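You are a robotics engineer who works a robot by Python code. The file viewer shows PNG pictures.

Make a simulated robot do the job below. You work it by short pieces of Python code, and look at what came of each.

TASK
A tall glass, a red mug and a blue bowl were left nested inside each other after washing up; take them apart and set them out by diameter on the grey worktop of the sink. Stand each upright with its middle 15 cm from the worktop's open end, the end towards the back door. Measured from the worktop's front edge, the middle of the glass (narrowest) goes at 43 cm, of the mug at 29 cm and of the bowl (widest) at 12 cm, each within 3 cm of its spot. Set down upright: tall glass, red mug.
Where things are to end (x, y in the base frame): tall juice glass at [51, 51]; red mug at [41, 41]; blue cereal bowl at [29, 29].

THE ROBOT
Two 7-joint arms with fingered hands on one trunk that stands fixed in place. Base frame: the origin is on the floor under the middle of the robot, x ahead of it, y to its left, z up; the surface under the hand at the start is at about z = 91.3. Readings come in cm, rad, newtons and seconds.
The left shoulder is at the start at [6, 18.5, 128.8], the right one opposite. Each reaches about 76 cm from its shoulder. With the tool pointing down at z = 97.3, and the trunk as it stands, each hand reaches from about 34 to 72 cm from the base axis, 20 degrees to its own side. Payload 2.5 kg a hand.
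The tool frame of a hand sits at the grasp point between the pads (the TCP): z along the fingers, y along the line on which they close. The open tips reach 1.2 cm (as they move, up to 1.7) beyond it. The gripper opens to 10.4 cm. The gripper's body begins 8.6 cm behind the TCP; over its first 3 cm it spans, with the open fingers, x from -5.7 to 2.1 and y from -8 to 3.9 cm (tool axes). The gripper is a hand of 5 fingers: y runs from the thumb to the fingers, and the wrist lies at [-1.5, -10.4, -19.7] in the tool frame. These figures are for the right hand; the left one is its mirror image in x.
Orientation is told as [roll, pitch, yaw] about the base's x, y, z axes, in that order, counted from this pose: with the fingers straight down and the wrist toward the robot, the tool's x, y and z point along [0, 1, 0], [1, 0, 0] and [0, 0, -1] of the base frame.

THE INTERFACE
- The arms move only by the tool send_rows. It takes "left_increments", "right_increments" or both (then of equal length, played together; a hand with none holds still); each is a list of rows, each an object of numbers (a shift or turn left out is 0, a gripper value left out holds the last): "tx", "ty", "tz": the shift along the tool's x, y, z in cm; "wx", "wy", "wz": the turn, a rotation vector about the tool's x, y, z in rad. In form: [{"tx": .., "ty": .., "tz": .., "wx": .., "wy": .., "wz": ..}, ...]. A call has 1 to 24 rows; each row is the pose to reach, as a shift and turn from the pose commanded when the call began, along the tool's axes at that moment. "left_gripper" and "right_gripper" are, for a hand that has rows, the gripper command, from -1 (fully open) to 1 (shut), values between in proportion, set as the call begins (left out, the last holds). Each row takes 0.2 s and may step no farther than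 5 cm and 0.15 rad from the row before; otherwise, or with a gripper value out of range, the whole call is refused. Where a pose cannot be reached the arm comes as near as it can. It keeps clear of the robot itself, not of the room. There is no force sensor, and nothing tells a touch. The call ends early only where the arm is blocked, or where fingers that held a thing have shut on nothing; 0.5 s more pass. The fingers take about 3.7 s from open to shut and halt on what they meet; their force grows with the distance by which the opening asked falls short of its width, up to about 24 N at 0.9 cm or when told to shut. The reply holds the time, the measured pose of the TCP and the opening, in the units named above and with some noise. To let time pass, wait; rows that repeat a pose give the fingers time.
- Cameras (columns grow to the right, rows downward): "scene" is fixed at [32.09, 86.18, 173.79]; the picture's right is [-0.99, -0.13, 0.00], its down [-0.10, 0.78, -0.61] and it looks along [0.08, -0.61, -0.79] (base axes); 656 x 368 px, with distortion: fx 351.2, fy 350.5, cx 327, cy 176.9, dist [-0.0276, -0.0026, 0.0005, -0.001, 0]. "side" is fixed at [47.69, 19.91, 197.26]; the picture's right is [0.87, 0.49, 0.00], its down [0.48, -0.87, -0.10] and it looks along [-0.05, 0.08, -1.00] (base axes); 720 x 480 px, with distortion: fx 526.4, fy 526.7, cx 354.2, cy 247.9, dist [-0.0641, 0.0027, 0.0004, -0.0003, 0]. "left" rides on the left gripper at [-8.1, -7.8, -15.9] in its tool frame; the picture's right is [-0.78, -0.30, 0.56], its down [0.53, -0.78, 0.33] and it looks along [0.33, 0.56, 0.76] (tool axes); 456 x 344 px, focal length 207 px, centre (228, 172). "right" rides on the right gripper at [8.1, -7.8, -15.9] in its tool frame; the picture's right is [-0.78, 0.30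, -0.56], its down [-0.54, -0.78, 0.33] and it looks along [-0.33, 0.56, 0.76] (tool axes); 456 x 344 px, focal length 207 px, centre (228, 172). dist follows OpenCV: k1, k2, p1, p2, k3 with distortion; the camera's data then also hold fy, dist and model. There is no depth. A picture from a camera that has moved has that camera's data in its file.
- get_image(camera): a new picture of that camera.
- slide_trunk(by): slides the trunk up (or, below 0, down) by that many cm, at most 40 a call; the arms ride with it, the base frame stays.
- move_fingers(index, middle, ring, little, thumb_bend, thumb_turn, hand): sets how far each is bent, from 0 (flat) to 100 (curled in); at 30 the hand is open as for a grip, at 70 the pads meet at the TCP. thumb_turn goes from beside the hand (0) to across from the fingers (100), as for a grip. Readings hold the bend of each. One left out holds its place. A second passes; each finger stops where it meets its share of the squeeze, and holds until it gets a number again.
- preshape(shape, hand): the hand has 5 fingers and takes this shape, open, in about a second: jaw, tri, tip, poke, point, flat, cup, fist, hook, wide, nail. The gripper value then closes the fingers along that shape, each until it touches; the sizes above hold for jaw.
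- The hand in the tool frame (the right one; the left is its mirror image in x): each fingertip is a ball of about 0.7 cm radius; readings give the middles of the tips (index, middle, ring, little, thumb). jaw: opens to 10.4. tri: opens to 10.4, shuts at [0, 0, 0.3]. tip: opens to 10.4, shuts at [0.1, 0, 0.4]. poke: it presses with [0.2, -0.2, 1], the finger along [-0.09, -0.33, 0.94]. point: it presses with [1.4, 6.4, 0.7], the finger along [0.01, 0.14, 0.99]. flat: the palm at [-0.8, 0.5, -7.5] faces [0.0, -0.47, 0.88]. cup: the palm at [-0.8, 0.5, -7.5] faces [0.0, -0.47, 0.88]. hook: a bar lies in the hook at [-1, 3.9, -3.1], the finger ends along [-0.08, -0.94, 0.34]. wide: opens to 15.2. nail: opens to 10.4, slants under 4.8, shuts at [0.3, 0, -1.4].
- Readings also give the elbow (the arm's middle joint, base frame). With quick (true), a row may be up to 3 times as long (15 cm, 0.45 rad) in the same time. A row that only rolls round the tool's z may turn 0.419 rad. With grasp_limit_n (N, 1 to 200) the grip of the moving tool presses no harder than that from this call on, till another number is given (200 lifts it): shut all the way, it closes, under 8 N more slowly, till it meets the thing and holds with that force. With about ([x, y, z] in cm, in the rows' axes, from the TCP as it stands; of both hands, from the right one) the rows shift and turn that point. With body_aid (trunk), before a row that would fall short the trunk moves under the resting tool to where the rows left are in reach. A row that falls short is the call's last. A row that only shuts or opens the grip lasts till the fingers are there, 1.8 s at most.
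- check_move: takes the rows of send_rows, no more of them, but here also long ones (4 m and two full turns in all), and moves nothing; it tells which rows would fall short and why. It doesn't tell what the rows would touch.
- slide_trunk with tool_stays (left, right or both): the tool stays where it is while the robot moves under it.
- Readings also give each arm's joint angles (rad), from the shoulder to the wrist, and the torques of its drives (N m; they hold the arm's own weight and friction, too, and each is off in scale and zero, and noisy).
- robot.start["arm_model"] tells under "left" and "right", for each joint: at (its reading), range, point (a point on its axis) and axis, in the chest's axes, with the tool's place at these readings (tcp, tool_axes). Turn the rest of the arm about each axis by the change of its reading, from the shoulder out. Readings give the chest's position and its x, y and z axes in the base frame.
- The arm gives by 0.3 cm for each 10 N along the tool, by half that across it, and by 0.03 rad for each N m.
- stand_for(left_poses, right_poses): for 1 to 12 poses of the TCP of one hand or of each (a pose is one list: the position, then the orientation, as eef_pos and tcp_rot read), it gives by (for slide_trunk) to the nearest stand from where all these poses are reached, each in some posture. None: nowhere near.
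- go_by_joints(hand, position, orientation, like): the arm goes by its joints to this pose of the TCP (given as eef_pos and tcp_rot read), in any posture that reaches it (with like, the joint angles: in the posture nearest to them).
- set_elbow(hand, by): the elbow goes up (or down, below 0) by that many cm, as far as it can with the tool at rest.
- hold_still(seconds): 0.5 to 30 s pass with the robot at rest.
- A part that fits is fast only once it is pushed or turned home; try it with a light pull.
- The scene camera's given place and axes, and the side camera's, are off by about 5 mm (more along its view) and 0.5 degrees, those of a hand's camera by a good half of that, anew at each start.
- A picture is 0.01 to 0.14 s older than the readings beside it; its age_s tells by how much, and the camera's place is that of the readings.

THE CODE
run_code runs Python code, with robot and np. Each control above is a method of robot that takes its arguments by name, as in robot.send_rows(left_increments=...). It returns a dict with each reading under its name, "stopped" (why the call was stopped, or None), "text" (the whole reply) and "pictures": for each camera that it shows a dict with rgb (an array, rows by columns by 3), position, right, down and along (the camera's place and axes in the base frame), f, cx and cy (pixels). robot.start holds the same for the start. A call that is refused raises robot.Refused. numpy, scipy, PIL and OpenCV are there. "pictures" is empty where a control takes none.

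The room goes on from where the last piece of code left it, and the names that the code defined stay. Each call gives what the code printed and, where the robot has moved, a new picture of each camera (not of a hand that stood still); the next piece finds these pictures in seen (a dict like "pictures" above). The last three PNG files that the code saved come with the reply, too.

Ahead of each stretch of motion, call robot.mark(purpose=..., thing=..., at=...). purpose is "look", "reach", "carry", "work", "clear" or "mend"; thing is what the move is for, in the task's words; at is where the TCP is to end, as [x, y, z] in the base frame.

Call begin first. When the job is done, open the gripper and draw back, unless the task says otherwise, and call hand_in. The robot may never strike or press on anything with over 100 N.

Request:
begin()

```text
The code runs in /workdir/runs/start0.
clock: 0.0
left_eef_pos: [30.51, 43.42, 120.68]
left_tcp_rot: [0.001, -0.001, 0.001]
left_opening: 10.38
left_shape: jaw
left_bend: [30.0, 30.0, 30.0, 30.0, 30.0, 97.0]
left_fingertips: [[-0.63, 5.73, 0.28], [1.17, 5.91, 0.4], [2.75, 6.0, -0.07], [4.34, 5.67, -1.86], [0.07, -5.92, 0.21]]
left_joint angles: [-0.173, 1.136, 1.103, 1.995, 1.389, -1.899, 0.031]
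left_joint torques: [2.69, 8.27, 2.45, 1.2, 0.04, 0.77, -0.06]
left_elbow: [5.32, 43.62, 118.67]
right_eef_pos: [53.05, 2.8, 124.09]
right_tcp_rot: [0.0, 0.0, 0.0]
right_opening: 10.39
right_shape: jaw
right_bend: [30.0, 30.0, 30.0, 30.0, 30.0, 97.0]
right_fingertips: [[0.6, 5.81, 0.33], [-1.11, 5.9, 0.37], [-2.82, 5.88, 0.05], [-4.35, 5.69, -1.98], [0.07, -5.85, 0.19]]
right_joint angles: [1.866, 0.178, -1.433, 1.326, -1.923, 1.555, -2.014]
right_joint torques: [8.52, 0.73, 4.36, -0.73, -0.67, -0.23, 0.02]
right_elbow: [31.78, -21.08, 136.74]
trunk travel left (down, up): [-68.3, 25.7]
chest position: [-0.06, 0.01, 128.79]
chest axes: [[1.0, 0.0002, 0.0], [-0.0002, 1.0, 0.0], [0.0, 0.0, 1.0]]
at 0 s; pictures: scene, right, left, side
```

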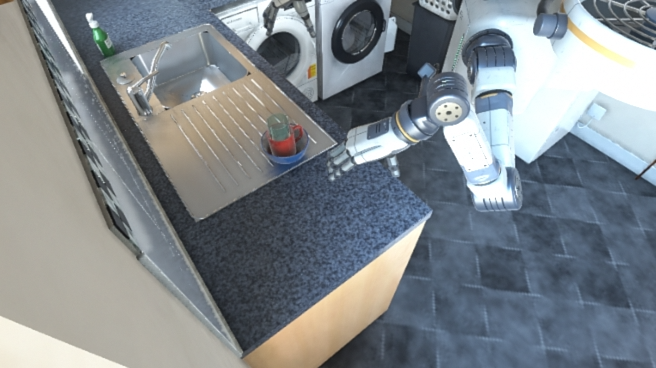

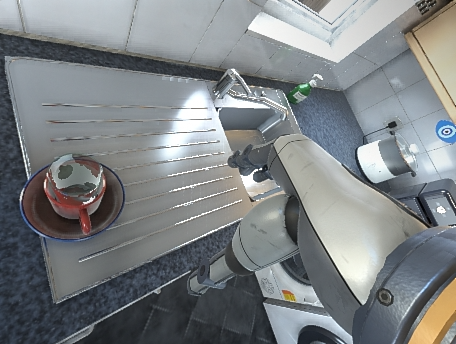

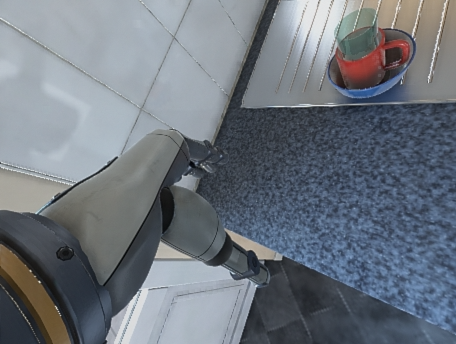

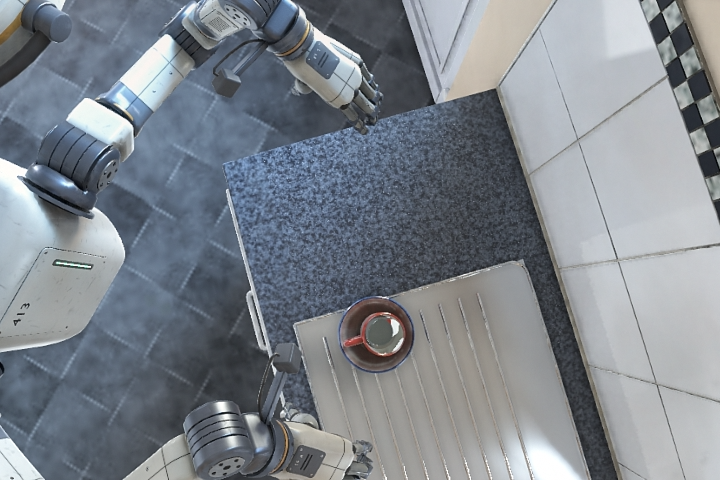

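```python
import cv2, json
from PIL import Image
S=robot.start
print(S.keys())
for k,p in S['pictures'].items():
    print(k,{a:(b if a!='rgb' else b.shape) for a,b in p.items()})
print(json.dumps(S['arm_model']))
def crop(p,x0,y0,x1,y1,s,name):
    im=Image.fromarray(p['rgb'][y0:y1,x0:x1]).resize(((x1-x0)*s,(y1-y0)*s),Image.BICUBIC); im.save(name)
P=S['pictures']
crop(P['side'],325,280,435,390,8,'a.png')
crop(P['scene'],245,100,325,180,11,'b.png')
crop(P['left'],315,0,430,110,8,'c.png')
```

```text
dict_keys(['stopped', 'text', 'clock', 'left_eef_pos', 'left_tcp_rot', 'left_opening', 'left_shape', 'left_bend', 'left_fingertips', 'left_joint angles', 'left_joint torques', 'left_elbow', 'right_eef_pos', 'right_tcp_rot', 'right_opening', 'right_shape', 'right_bend', 'right_fingertips', 'right_joint angles', 'right_joint torques', 'right_elbow', 'trunk travel left (down, up)', 'chest position', 'chest axes', 'pictures', 'arm_model'])
scene {'position': array([ 32.09,  86.18, 173.79]), 'right': array([-0.9914, -0.131 ,  0.    ]), 'down': array([-0.1036,  0.7841, -0.6119]), 'along': array([ 0.0802, -0.6066, -0.7909]), 'f': 351.2, 'cx': 327.0, 'cy': 176.9, 'fy': 350.5, 'dist': array([-0.0276, -0.0026,  0.0005, -0.001 ,  0.    ]), 'model': 'radial', 'age_s': 0.103, 'rgb': (368, 656, 3)}
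right {'position': array([ 45.18,  10.83, 139.9 ]), 'right': array([ 0.296 , -0.7754,  0.5577]), 'down': array([-0.776 , -0.5357, -0.333 ]), 'along': array([ 0.557 , -0.3341, -0.7603]), 'f': 206.9, 'cx': 228.0, 'cy': 172.0, 'age_s': 0.108, 'rgb': (344, 456, 3)}
left {'position': array([ 22.66,  35.29, 136.56]), 'right': array([-0.2964, -0.7761, -0.5565]), 'down': array([-0.7764,  0.5352, -0.3329]), 'along': array([ 0.5563,  0.3334, -0.7612]), 'f': 206.9, 'cx': 228.0, 'cy': 172.0, 'age_s': 0.104, 'rgb': (344, 456, 3)}
side {'position': array([ 47.69,  19.91, 197.26]), 'right': array([0.8744, 0.4851, 0.    ]), 'down': array([ 0.4829, -0.8704, -0.0959]), 'along': array([-0.0465,  0.0839, -0.9954]), 'f': 526.4, 'cx': 354.2, 'cy': 247.9, 'fy': 526.7, 'dist': array([-0.0641,  0.0027,  0.0004, -0.0003,  0.    ]), 'model': 'radial', 'age_s': 0.108, 'rgb': (480, 720, 3)}
{"left": {"at": [-0.17261, 1.13569, 1.1027, 1.99421, 1.38981, -1.89892, 0.03176], "range": [[-1.15192, 2.96706], [-0.40143, 2.56563], [-2.56563, 2.56563], [0.03491, 2.51327], [-2.86234, 2.86234], [-2.00713, 2.00713], [-3.00197, 3.00197]], "point": [[6.0, 12.62, 0.0], [6.0, 18.5, 0.0], [5.41, 25.84, -3.36], [5.21, 43.74, -9.77], [10.23, 45.45, -3.06], [20.17, 44.93, 11.56], [23.47, 44.93, 7.16]], "axis": [[0.0, -1.0, 0.0], [0.9851, 0.0, -0.1718], [0.0724, -0.9068, 0.4152], [0.8088, -0.1902, -0.5564], [-0.5618, 0.0297, -0.8267], [-0.0253, -0.9995, -0.0187], [-0.6018, 0.0003, 0.7987]], "slides": [false, false, false, false, false, false, false], "tcp": [30.61, 43.42, -8.17], "tool_axes": [[-0.0001, 1.0, -0.0004], [1.0, 0.0001, 0.0], [0.0, -0.0004, -1.0]]}, "right": {"at": [1.86488, 0.17855, -1.43326, 1.32697, -1.92335, 1.55491, -2.01463], "range": [[-1.15192, 2.96706], [-0.40143, 2.56563], [-2.56563, 2.56563], [0.03491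, 2.51327], [-2.86234, 2.86234], [-2.00713, 2.00713], [-3.00197, 3.00197]], "point": [[6.0, -12.62, 0.0], [6.0, -18.5, 0.0], [13.63, -19.94, 2.31], [31.69, -21.34, 8.07], [36.38, -14.65, 10.58], [42.61, 1.32, 14.92], [45.92, 1.32, 10.53]], "axis": [[0.0, -1.0, 0.0], [0.2899, 0.0, -0.957], [0.9418, -0.1775, 0.2853], [-0.3105, -0.1348, 0.941], [0.3522, 0.9031, 0.2456], [-0.7214, 0.4291, -0.5435], [0.6018, 0.0001, -0.7987]], "slides": [false, false, false, false, false, false, false], "tcp": [53.05, 2.82, -4.81], "tool_axes": [[-0.0003, 1.0, -0.0001], [1.0, 0.0003, 0.0], [0.0, -0.0001, -1.0]]}}
at 0 s; pictures: a.png, b.png, c.png
```

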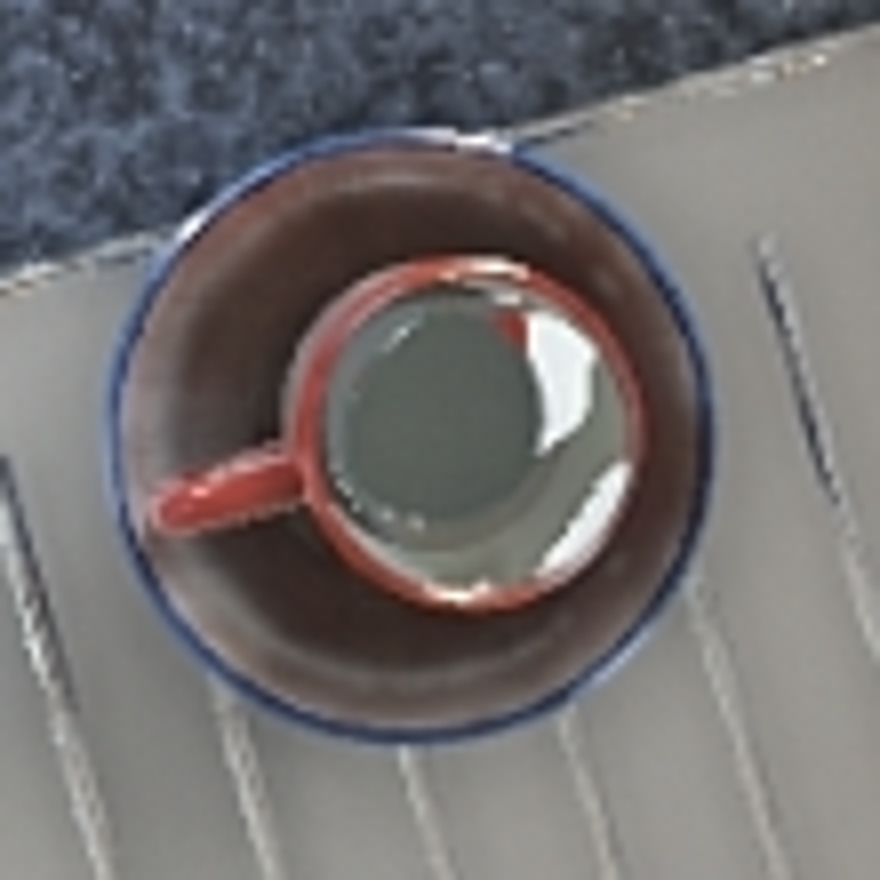

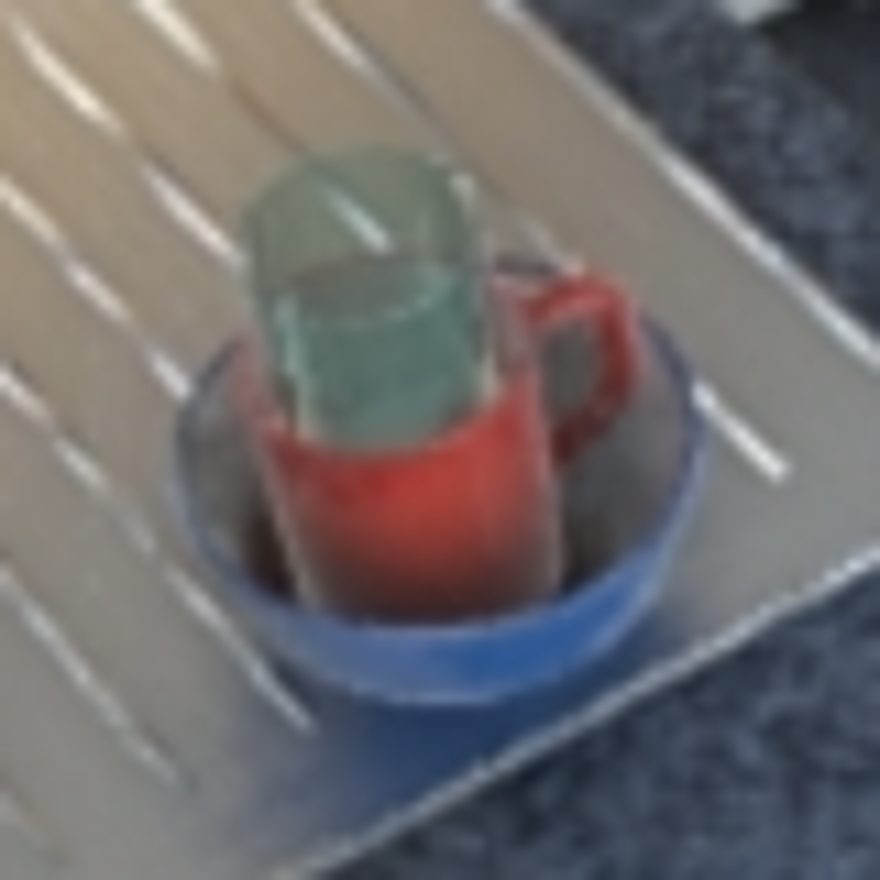

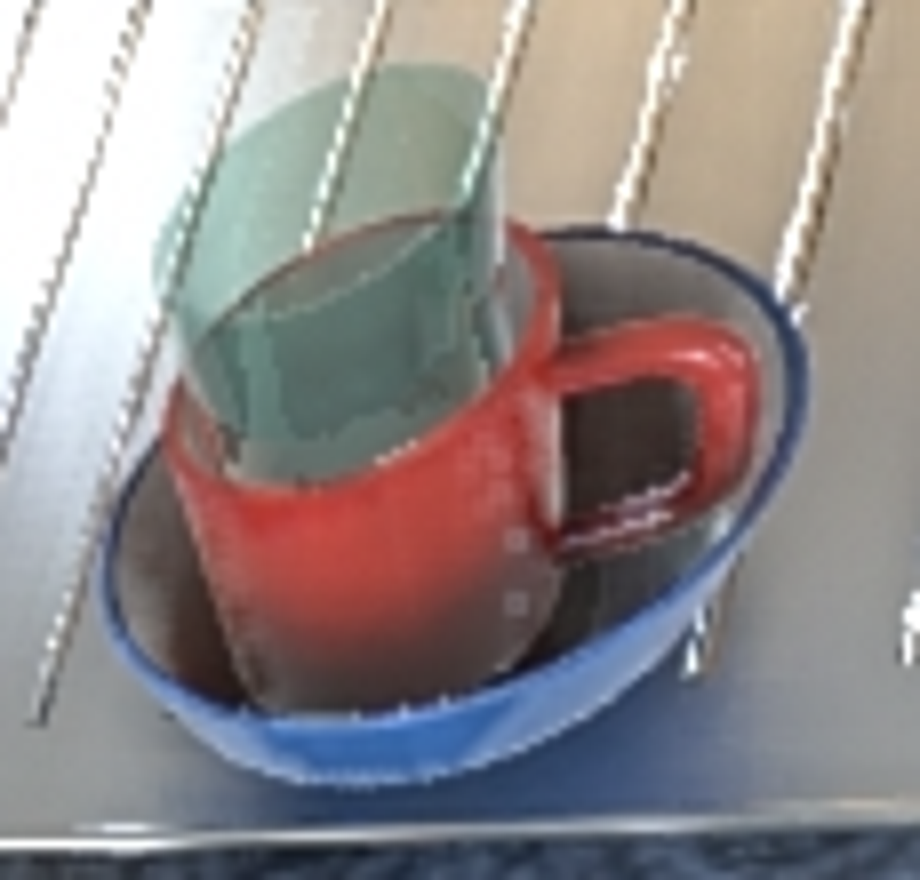

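```python
def proj(p,X):
    X=np.atleast_2d(np.array(X,float))-p['position']
    x=X@p['right']/(X@p['along']); y=X@p['down']/(X@p['along'])
    if 'dist' in p:
        k1,k2,p1,p2,k3=p['dist']; r2=x*x+y*y; g=1+k1*r2+k2*r2**2+k3*r2**3
        x,y=x*g+2*p1*x*y+p2*(r2+2*x*x), y*g+p1*(r2+2*y*y)+2*p2*x*y
    return np.stack([p['f']*x+p['cx'],p.get('fy',p['f'])*y+p['cy']],1)
def ray(p,uv):
    uv=np.atleast_2d(np.array(uv,float))
    K=np.array([[p['f'],0,p['cx']],[0,p.get('fy',p['f']),p['cy']],[0,0,1]])
    n=cv2.undistortPoints(uv.reshape(-1,1,2),K,np.array(p.get('dist',np.zeros(5)))).reshape(-1,2)
    d=n[:,:1]*p['right']+n[:,1:]*p['down']+p['along']
    return d/np.linalg.norm(d,axis=1,keepdims=True)
def onz(p,uv,z):
    d=ray(p,uv); t=(z-p['position'][2])/d[:,2]
    return p['position']+t[:,None]*d
def tri(obs):
    A=np.zeros((3,3));b=np.zeros(3)
    for p,uv in obs:
        d=ray(p,uv)[0];M=np.eye(3)-np.outer(d,d);A+=M;b+=M@p['position']
    X=np.linalg.solve(A,b)
    return X,[np.round(proj(p,X)[0]-uv,1) for p,uv in obs]
np.set_printoptions(precision=2,suppress=True,linewidth=150)
print('worktop corners side',onz(P['side'],[[223,163],[497,89],[280,400]],91.3))
print('scene',onz(P['scene'],[[432,211],[243,356]],91.3))
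print(tri([(P['side'],[223,163]),(P['scene'],[432,211])]))
print('drainer corners',tri([(P['side'],[294,324]),(P['scene'],[337,143]),(P['right'],[55,302])]))
print(tri([(P['side'],[522,260]),(P['scene'],[196,221]),(P['right'],[5,57]),(P['left'],[241,107])]))
print(proj(P['side'],[[51,51,91.3],[41,41,91.3],[29,29,91.3]]))
crop(P['right'],10,140,135,250,8,'a.png')
Image.fromarray(P['side']['rgb']).resize((1440,960),Image.BICUBIC).save('b.png')
Image.fromarray(P['scene']['rgb']).resize((1312,736),Image.BICUBIC).save('c.png')
```

```text
worktop corners side [[10.49 31.1  91.3 ]
 [52.74 72.84 91.3 ]
 [44.56 -4.72 91.3 ]]
scene [[10.04 30.96 91.3 ]
 [51.9  73.41 91.3 ]]
(array([10.28, 31.07, 91.37]), [array([-1. , -0.5]), array([-0.8,  0.1])])
drainer corners (array([39.33,  9.9 , 92.39]), [array([-1.3, -1.6]), array([-1.1,  0. ]), array([1.4, 0.1])])
(array([73.08, 43.08, 92.07]), [array([-2. , -1.3]), array([0.8, 0.3]), array([ 4.6, -0.7]), array([-0.9,  0.3])])
[[441.58 173.48]
 [375.62 192.  ]
 [295.61 214.62]]
at 0 s; pictures: a.png, b.png, c.png
```

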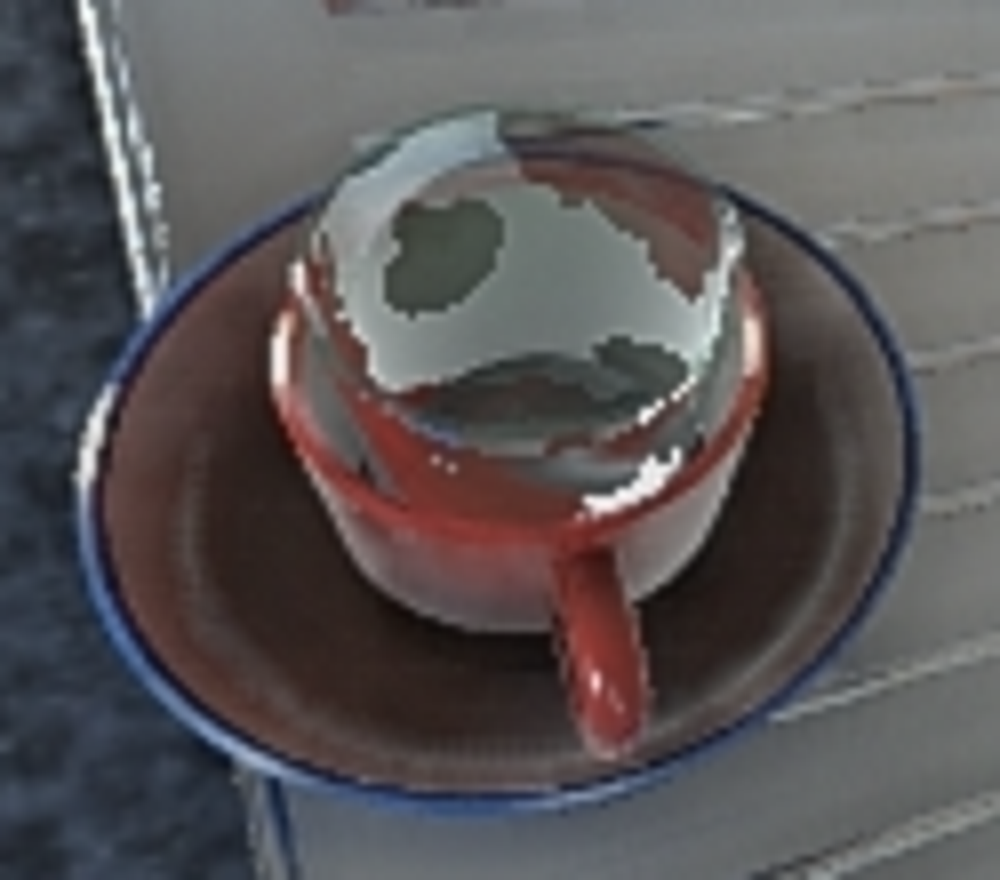

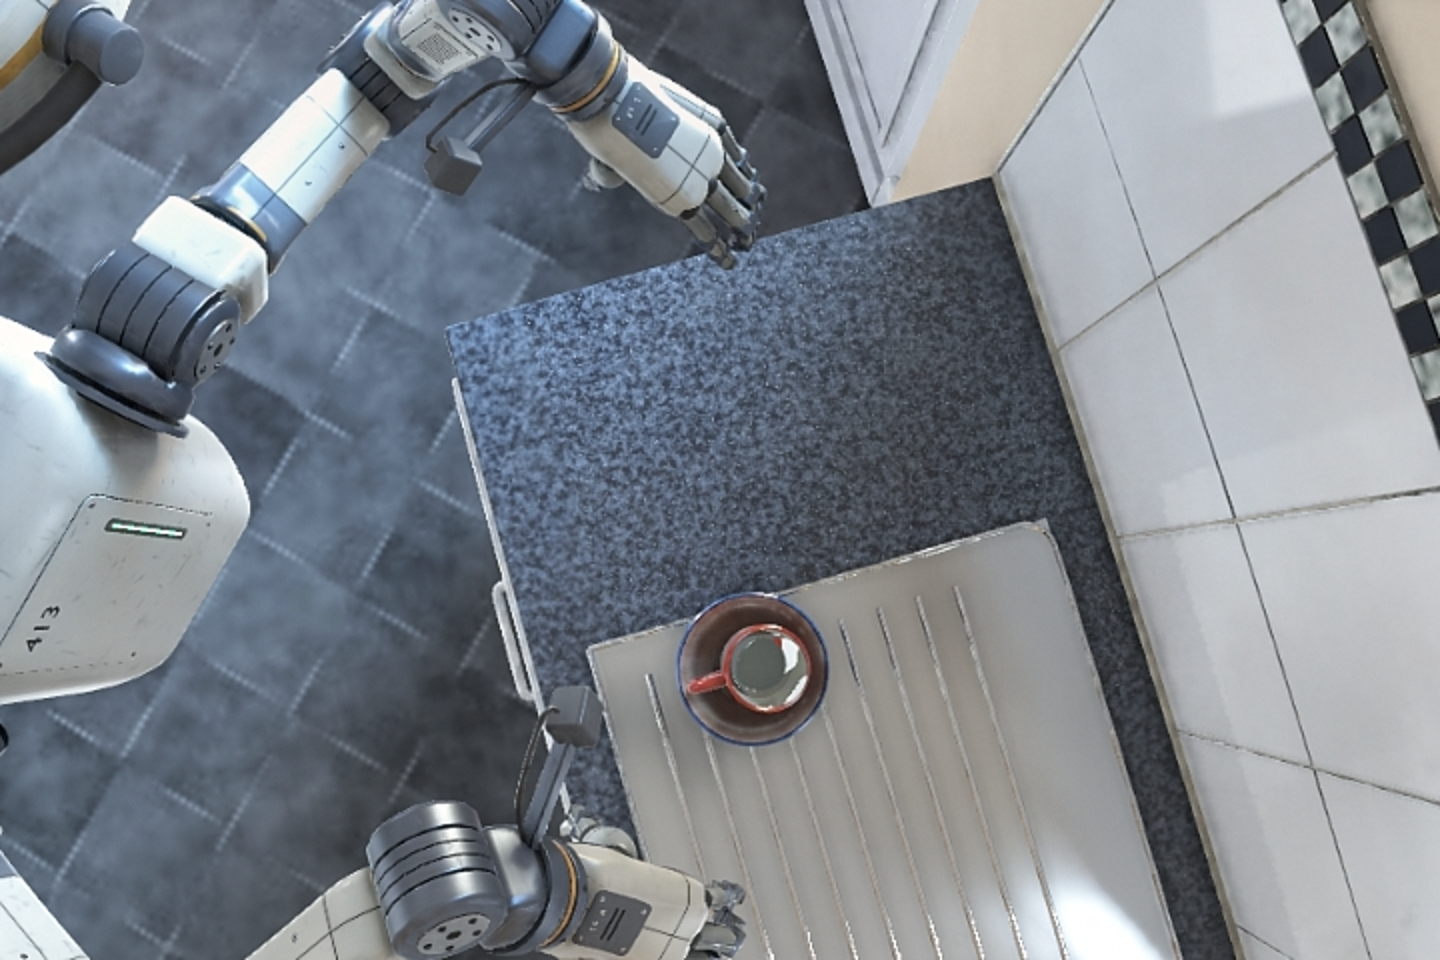

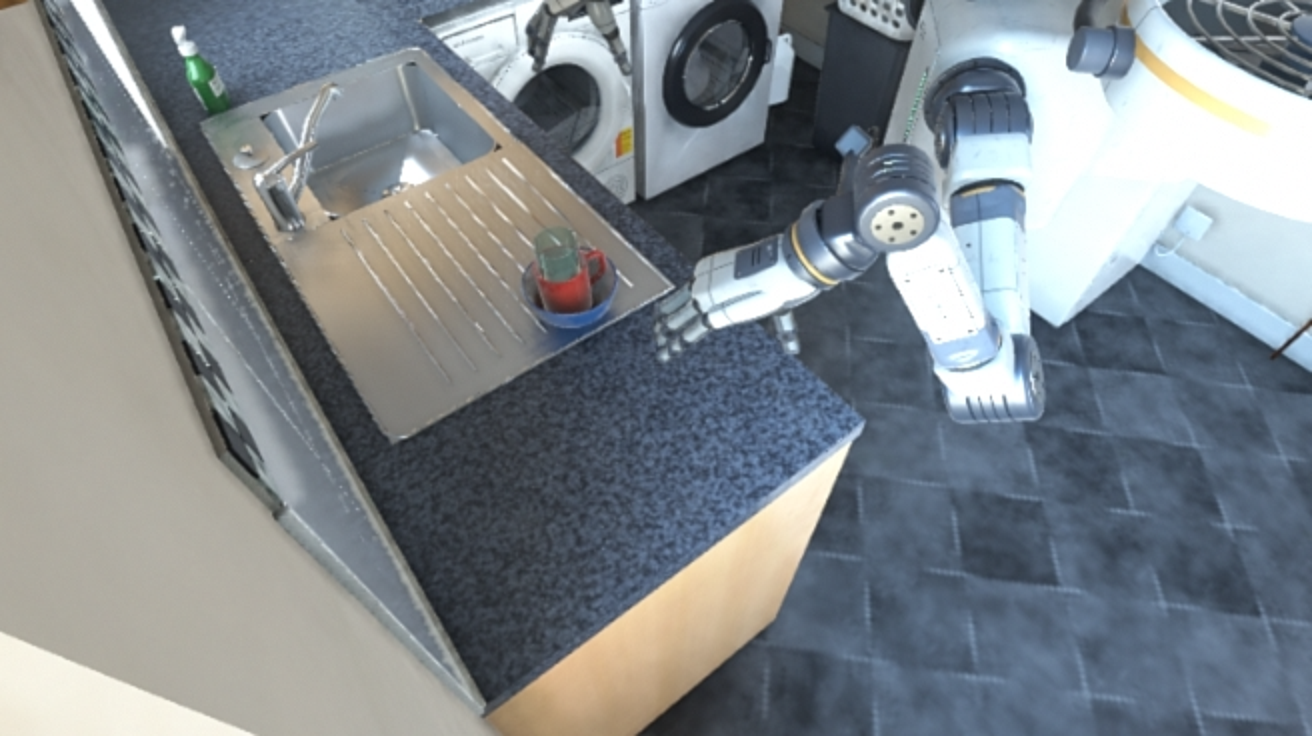

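```python
from scipy.optimize import least_squares
CR={'side':(325,280,8),'scene':(245,100,11),'left':(315,0,8),'right':(10,140,8)}
def un(c,pts):
    x0,y0,s=CR[c]; return (np.array(pts,float)+.5)/s-.5+[x0,y0]
obs={'bowl':{'side':[(105,430),(410,127),(718,430),(410,747),(190,220),(625,650),(200,660)],
 'scene':[(170,450),(708,430),(430,640),(530,258),(240,335),(250,600)],
 'left':[(98,560),(808,370),(600,226),(300,730),(600,650),(750,530),(160,438),(150,680)],
 'right':[(78,490),(920,450),(500,812),(250,760),(780,710),(160,310),(800,240),(550,140)]},
'mug':{'side':[(295,440),(470,255),(648,430),(480,613),(350,560)],
 'scene':[(380,462),(532,340),(240,370),(380,255)],
 'left':[(163,420),(300,503),(560,290),(440,210),(300,258),(450,442)],
 'right':[(270,360),(770,340),(520,548),(380,512),(680,492)]},
'glass':{'scene':[(360,145),(243,235),(475,215),(360,325)],
 'left':[(152,265),(420,63),(500,130),(280,315),(270,112),(400,262)],
 'right':[(490,108),(315,260),(738,240),(520,455),(400,420)]}}
def circ(c,n=360):
    t=np.linspace(0,2*np.pi,n); return np.stack([c[0]+c[3]*np.cos(t),c[1]+c[3]*np.sin(t),c[2]+0*t],1)
def fitc(ob,c0):
    def res(c):
        r=[]
        for p,uv in ob:
            X=onz(p,uv,c[2]); r+=list(np.hypot(X[:,0]-c[0],X[:,1]-c[1])-c[3])
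        return r
    o=least_squares(res,c0); return o.x,o.fun
F={}
for k,o in obs.items():
    F[k],r=fitc([(P[c],un(c,v)) for c,v in o.items()],[52,20,100,5]); print(k,F[k],r)
    for c,v in o.items():
        X=onz(P[c],un(c,v),F[k][2]); q=least_squares(lambda q:np.hypot(X[:,0]-q[0],X[:,1]-q[1])-q[2],F[k][[0,1,3]]).x; print('  ',c,q)
print('handle',tri([(P['side'],un('side',(175,510))),(P['left'],un('left',(725,345))),(P['right'],un('right',(610,700))),(P['scene'],un('scene',(600,295)))]))
def over(p,box,s,curves,name):
    x0,y0,x1,y1=box
    im=np.array(Image.fromarray(p['rgb'][y0:y1,x0:x1]).resize(((x1-x0)*s,(y1-y0)*s),Image.BICUBIC))
    for C in curves:
        uv=(proj(p,C)-[x0,y0]+.5)*s-.5
        for u in uv: cv2.circle(im,(int(round(u[0])),int(round(u[1]))),1 if len(uv)>6 else 4,(255,255,0),-1)
    Image.fromarray(im).save(name)
cs=[circ(F[k],90) for k in F]
over(P['side'],(325,280,435,390),8,cs,'a.png');over(P['scene'],(245,100,325,180),11,cs,'b.png');over(P['left'],(315,0,430,110),8,cs,'c.png')
```

```text
bowl [54.01 16.2  98.4   7.08] [-0.29 -0.17  0.39  0.31 -0.32  0.31 -0.    0.15  0.13 -0.03  0.32  0.02  0.16 -0.1   0.07  0.01 -0.04  0.03  0.13 -0.34 -0.13  0.24 -0.43  0.04
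  0.15 -0.21  0.11 -0.55  0.05]
   side [54.38 16.16  7.12]
   scene [54.   16.11  7.22]
   left [53.88 16.11  7.03]
   right [53.77 16.45  6.99]
mug [ 54.87  17.07 102.33   3.86] [-0.23 -0.17  0.42  0.42  0.03 -0.16 -0.05 -0.09  0.03 -0.22  0.05  0.15  0.11 -0.23  0.04  0.28 -0.32  0.07  0.12 -0.25]
   side [55.31 17.    3.95]
   scene [54.88 16.98  3.8 ]
   left [54.72 16.94  3.83]
   right [54.71 17.33  3.84]
glass [ 54.79  17.23 106.85   3.09] [ 0.28  0.07 -0.39  0.12  0.03  0.02 -0.01 -0.01 -0.06 -0.04 -0.06 -0.06 -0.23  0.21  0.14]
   scene [55.02 17.22  3.1 ]
   left [54.79 17.23  3.08]
   right [54.61 17.21  3.05]
handle (array([ 50.11,  12.34, 100.76]), [array([-0.8, -1.6]), array([-1.6,  0.7]), array([ 2.9, -0.7]), array([ 0.3, -0.2])])
at 0 s; pictures: a.png, b.png, c.png
```

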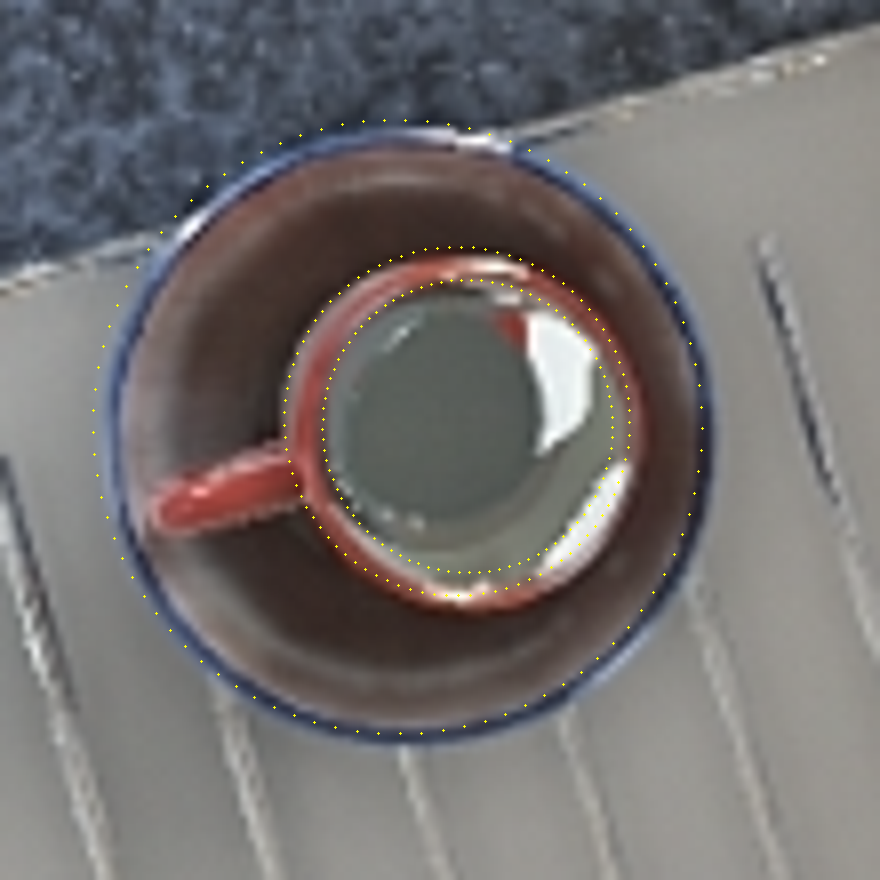

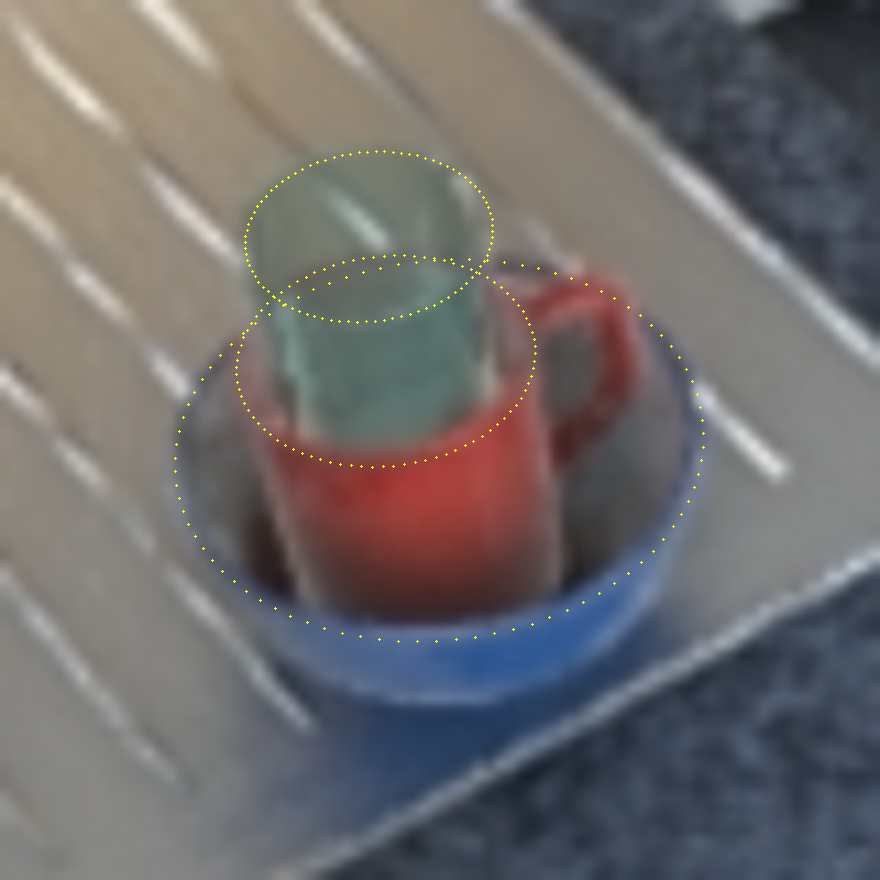

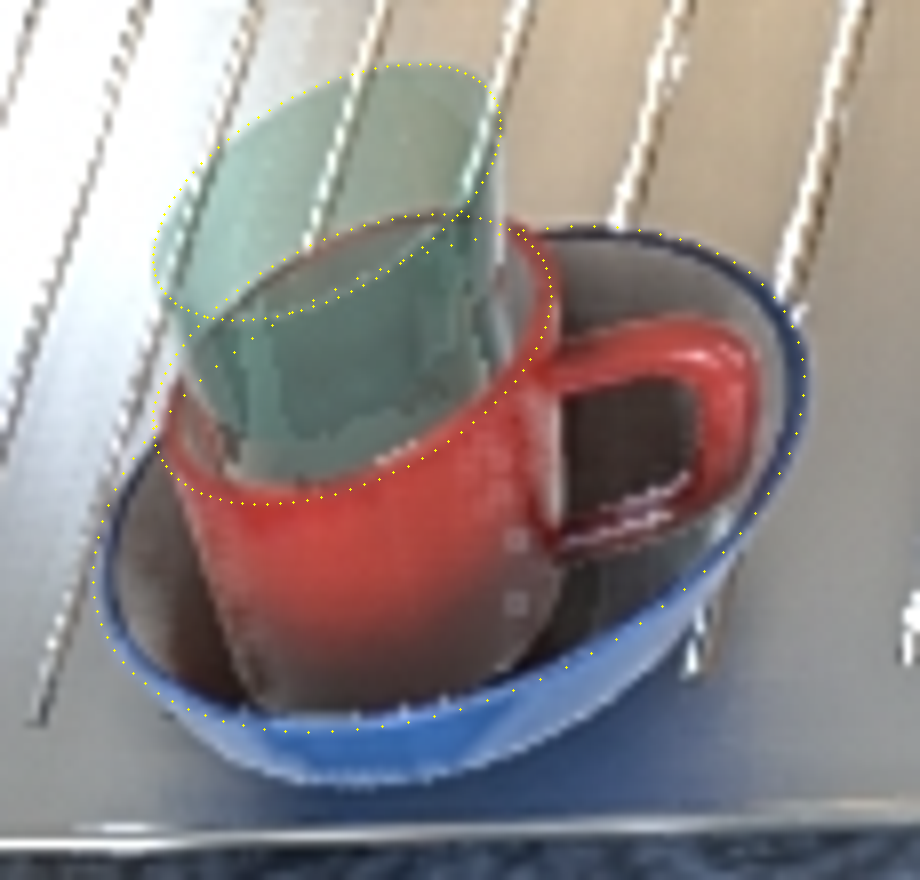

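```python
from scipy.spatial.transform import Rotation as Ro, Slerp
from scipy.interpolate import PchipInterpolator
R0=np.array([[0,1,0],[1,0,0],[0,0,-1.]]).T
def RR(r=0,p=0,y=0,deg=True): return Ro.from_euler('xyz',[r,p,y],degrees=deg).as_matrix()@R0
def rpy(R): return Ro.from_matrix(R@R0.T).as_euler('xyz')
cmd={h:(np.array(S[h+'_eef_pos']),RR()) for h in('left','right')}
def torows(h,poses):
    p0,Q=cmd[h]; rows=[]
    for p,R in poses:
        t=Q.T@(np.array(p)-p0); w=Ro.from_matrix(Q.T@R).as_rotvec()
        rows.append(dict(zip(['tx','ty','tz','wx','wy','wz'],map(float,[*t,*w]))))
    return rows
def path(h,way,v=3.5,w=0.11,n=None,start=None):
    way=[start or cmd[h]]+[(np.array(p,float),R) for p,R in way]
    Ps=np.array([a for a,b in way]); Q=way[0][1]
    Ws=np.array([Ro.from_matrix(Q.T@b).as_rotvec() for a,b in way])
    d=np.maximum(np.linalg.norm(np.diff(Ps,axis=0),axis=1)/v,np.linalg.norm(np.diff(Ws,axis=0),axis=1)/w)+1e-6
    s=np.r_[0,np.cumsum(d)]; f=PchipInterpolator(s,np.c_[Ps,Ws])
    n=n or int(np.ceil(s[-1]))+2
    k=np.arange(n); sp=np.minimum(1,np.minimum((k+1)/3,(n-k)/3)); u=np.cumsum(sp)/sp.sum()*s[-1]
    return [(x[:3],Q@Ro.from_rotvec(x[3:]).as_matrix()) for x in f(u)]
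def show(r,h='left'):
    print('t',r['clock'],'stopped',r['stopped'])
    for k in ['eef_pos','tcp_rot','opening','bend','fingertips','joint angles','joint torques','elbow']: print(' ',k,r[h+'_'+k])
    print('  chest',r['chest position'])
def go(h,poses,grip=None,**kw):
    a={h+'_increments':torows(h,poses)}
    if grip is not None:a[h+'_gripper']=grip
    r=robot.send_rows(**a,**kw)
    if r['stopped']: print(r['text']); cmd[h]=(np.array(r[h+'_eef_pos']),RR(*r[h+'_tcp_rot'],deg=False))
    else: cmd[h]=(np.array(poses[-1][0],float),poses[-1][1])
    show(r,h); return r
def chk(h,poses): print(robot.check_move(**{h+'_increments':torows(h,poses)})['text'])
for y in(-45,-55):
    Rg=RR(y=y); Rp=RR(y=0)
    chk('left',[([54.4,16.8,112],Rg),([54.4,16.8,104.6],Rg),([54.4,16.8,116.5],Rg),([52,32,116.5],RR(y=-25)),([51,50.5,112],Rp),([51,50.5,102.5],Rp)])
AM=S['arm_model']
def fk(h,q,chest=np.array([-0.06,0.01,128.79])):
    m=AM[h]; R=np.eye(3); t=np.zeros(3); pts=[];axs=[]
    for i in range(7):
        a=np.array(m['axis'][i]);p=np.array(m['point'][i]); pts.append(R@p+t+chest);axs.append(R@a)
        Ri=Ro.from_rotvec(a*(q[i]-m['at'][i])).as_matrix(); t=t+R@(p-Ri@p); R=R@Ri
    return R@np.array(m['tcp'])+t+chest,R@np.array(m['tool_axes']).T,np.array(pts),np.array(axs)
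def ik(h,p,R,q0):
    lo,hi=np.array(AM[h]['range']).T
    def res(q):
        a,b,_,_=fk(h,q); return np.r_[a-p,30*Ro.from_matrix(b.T@R).as_rotvec(),0.1*(q-q0)]
    o=least_squares(res,np.clip(q0,lo+.01,hi-.01),bounds=(lo,hi)); return o.x,np.linalg.norm(o.fun[:6])
q=np.array(S['left_joint angles'])
for p,R in [([54.4,16.8,104.6],RR(y=-50)),([54.4,16.8,116.5],RR(y=-50)),([51,50.5,102.5],RR())]:
    q,e=ik('left',np.array(p),R,q); print(q,e,fk('left',q)[2][[3,5]])
crop(P['scene'],250,0,330,50,10,'a.png');crop(P['scene'],315,100,440,195,7,'b.png')
```

```text
every row is in reach
left fingertips at the last pose, as now bent (base frame): [[56.9, 49.9, 102.2], [57.0, 51.6, 102.1], [57.1, 53.3, 102.4], [56.8, 54.8, 104.3], [45.2, 50.5, 102.3]]
every row is in reach
left fingertips at the last pose, as now bent (base frame): [[56.9, 49.9, 102.2], [57.0, 51.6, 102.1], [57.1, 53.3, 102.4], [56.8, 54.8, 104.3], [45.2, 50.5, 102.3]]
[ 0.8   0.32 -0.14  1.36  0.83 -1.63 -0.65] 0.0014424238730917668 [[ 25.73  26.81 112.29]
 [ 48.84  25.77 124.33]]
[ 1.09  0.32 -0.15  1.33  0.87 -1.86 -0.53] 0.00018365637281401857 [[ 29.65  26.68 118.59]
 [ 48.85  25.77 136.23]]
[ 0.71  0.76  0.23  0.98  0.73 -1.36 -0.56] 0.00035859664416338456 [[ 19.98  37.47 115.5 ]
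 [ 40.56  52.01 122.23]]
at 0 s; pictures: scene, side, a.png, b.png
```

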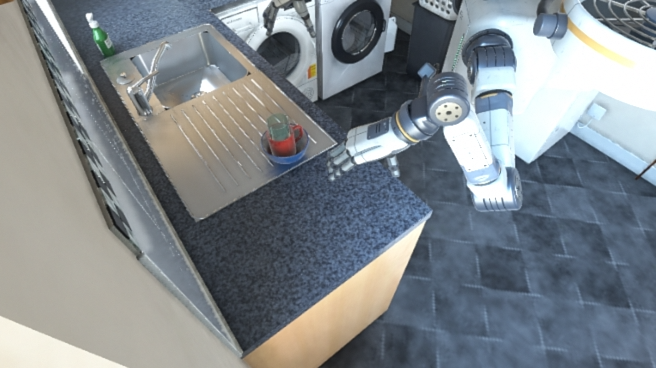

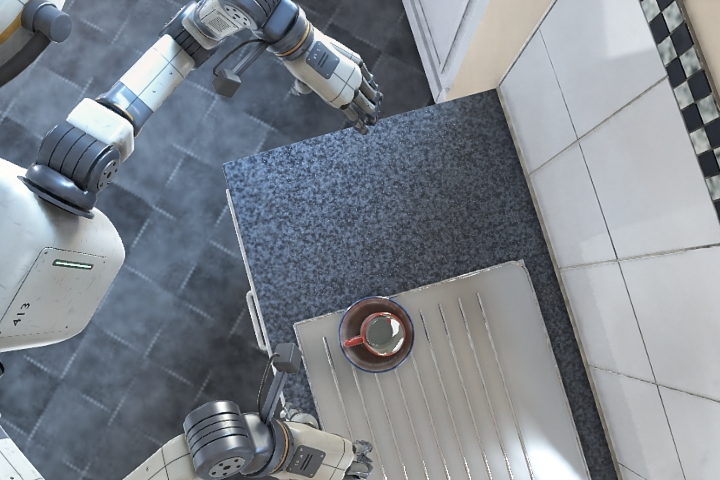

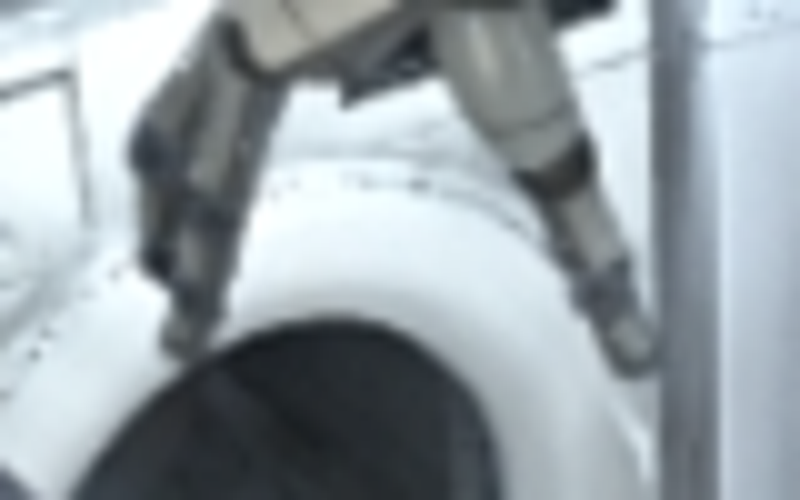

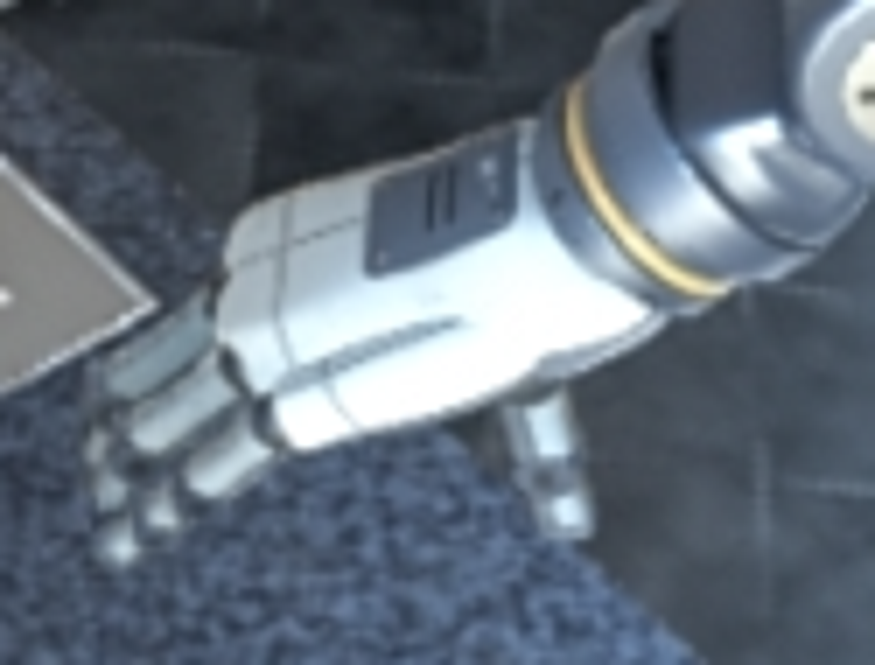

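```python
def onplane(p,uv,p0,n):
    d=ray(p,uv); t=((np.array(p0)-p['position'])@n)/(d@n); return p['position']+t[:,None]*d
uv=(np.array([(632,350),(600,285),(555,175),(480,20),(183,338),(205,270),(210,215),(260,80)])+.5)/10-.5+[250,0]
print((onplane(P['scene'],uv,[0,3.0,0],np.array([0,1,0]))-cmd['right'][0])@cmd['right'][1])
Rg=RR(y=-50)
G=np.array([54.8,17.15,0])-0.5*Rg[:,0]
pre=G+[0,0,110]
ps=path('left',[([43,31,118.5],RR(y=-30)),(G+[-1.2,1.4,113],RR(y=-49)),(pre,Rg)])
print(len(ps))
robot.mark(purpose='reach',thing='tall glass',at=[float(G[0]),float(G[1]),104.8])
r=go('left',ps,grip=-0.62)
```

```text
[[ 0.2  -6.27 -0.85]
 [ 0.2  -5.5  -2.59]
 [ 0.2  -4.48 -5.44]
 [ 0.2  -2.83 -9.22]
 [ 0.2   5.68 -0.31]
 [ 0.2   4.83 -2.27]
 [ 0.2   4.51 -3.78]
 [ 0.2   2.79 -7.39]]
14
t 3.3 stopped None
  eef_pos [54.6, 16.79, 110.0]
  tcp_rot [-0.002, 0.006, -0.874]
  opening 8.4
  bend [38.0, 38.0, 37.0, 38.0, 38.0, 98.0]
  fingertips [[-0.62, 4.9, 0.38], [1.08, 4.95, 0.38], [2.76, 4.99, -0.05], [4.21, 4.99, -1.55], [-0.06, -5.03, 0.31]]
  joint angles [-1.14, 2.414, 0.885, 1.361, 2.358, -0.714, -0.628]
  joint torques [10.93, 1.37, 3.83, -1.2, 0.29, 0.7, -0.03]
  elbow [25.53, 35.02, 136.57]
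  chest [-0.09, 0.02, 128.72]
at 3 s; pictures: scene, left, side
```

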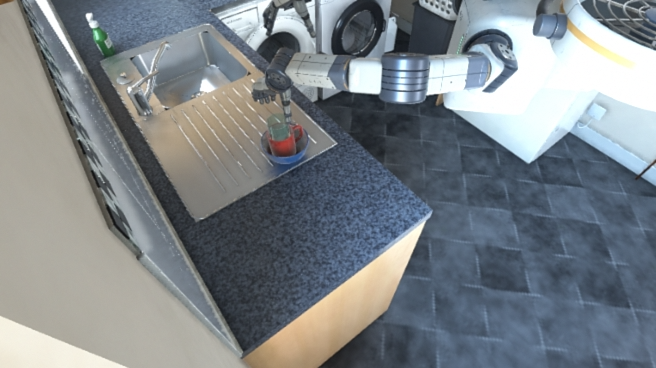

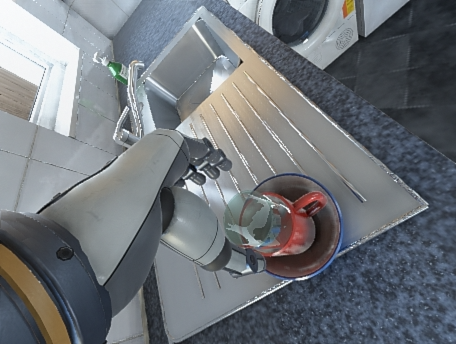

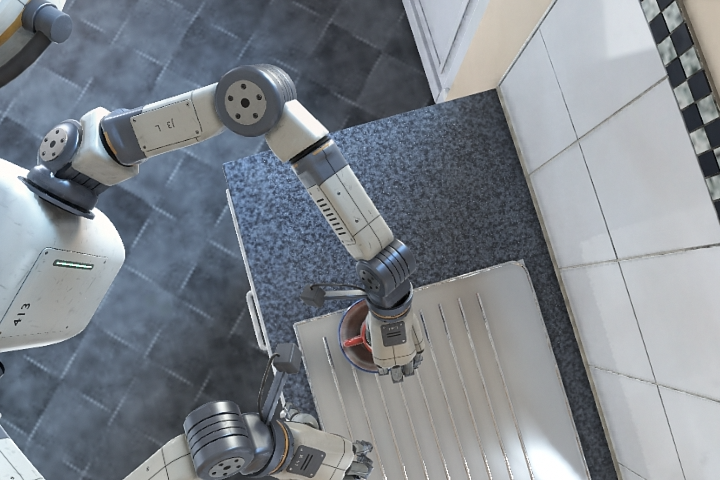

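```python
P1=dict(seen); P1['right']=robot.get_image(camera='right')['pictures']['right']
def tips(r,h='left'): return np.array(r[h+'_eef_pos'])+np.array(r[h+'_fingertips'])@RR(*r[h+'_tcp_rot'],deg=False).T
over(P1['left'],(170,130,350,290),5,cs+[tips(r)],'a.png');over(P1['right'],(0,90,160,260),5,cs+[tips(r)],'b.png');over(P1['scene'],(235,55,335,180),7,cs+[tips(r)],'c.png')
Rp=RR(y=0)
chk('left',[(G+[0,0,104.8],Rg),(G+[0,0,116.5],Rg),([52,32,116.5],RR(y=-25)),([51,50.5,112],Rp),([51,50.5,102.5],Rp)])
```

```text
every row is in reach
left fingertips at the last pose, as now bent (base frame): [[56.0, 49.9, 102.1], [56.0, 51.6, 102.1], [56.1, 53.2, 102.4], [56.1, 54.8, 104.0], [46.1, 50.5, 102.2]]
at 3 s; pictures: scene, side, a.png, b.png, c.png
```

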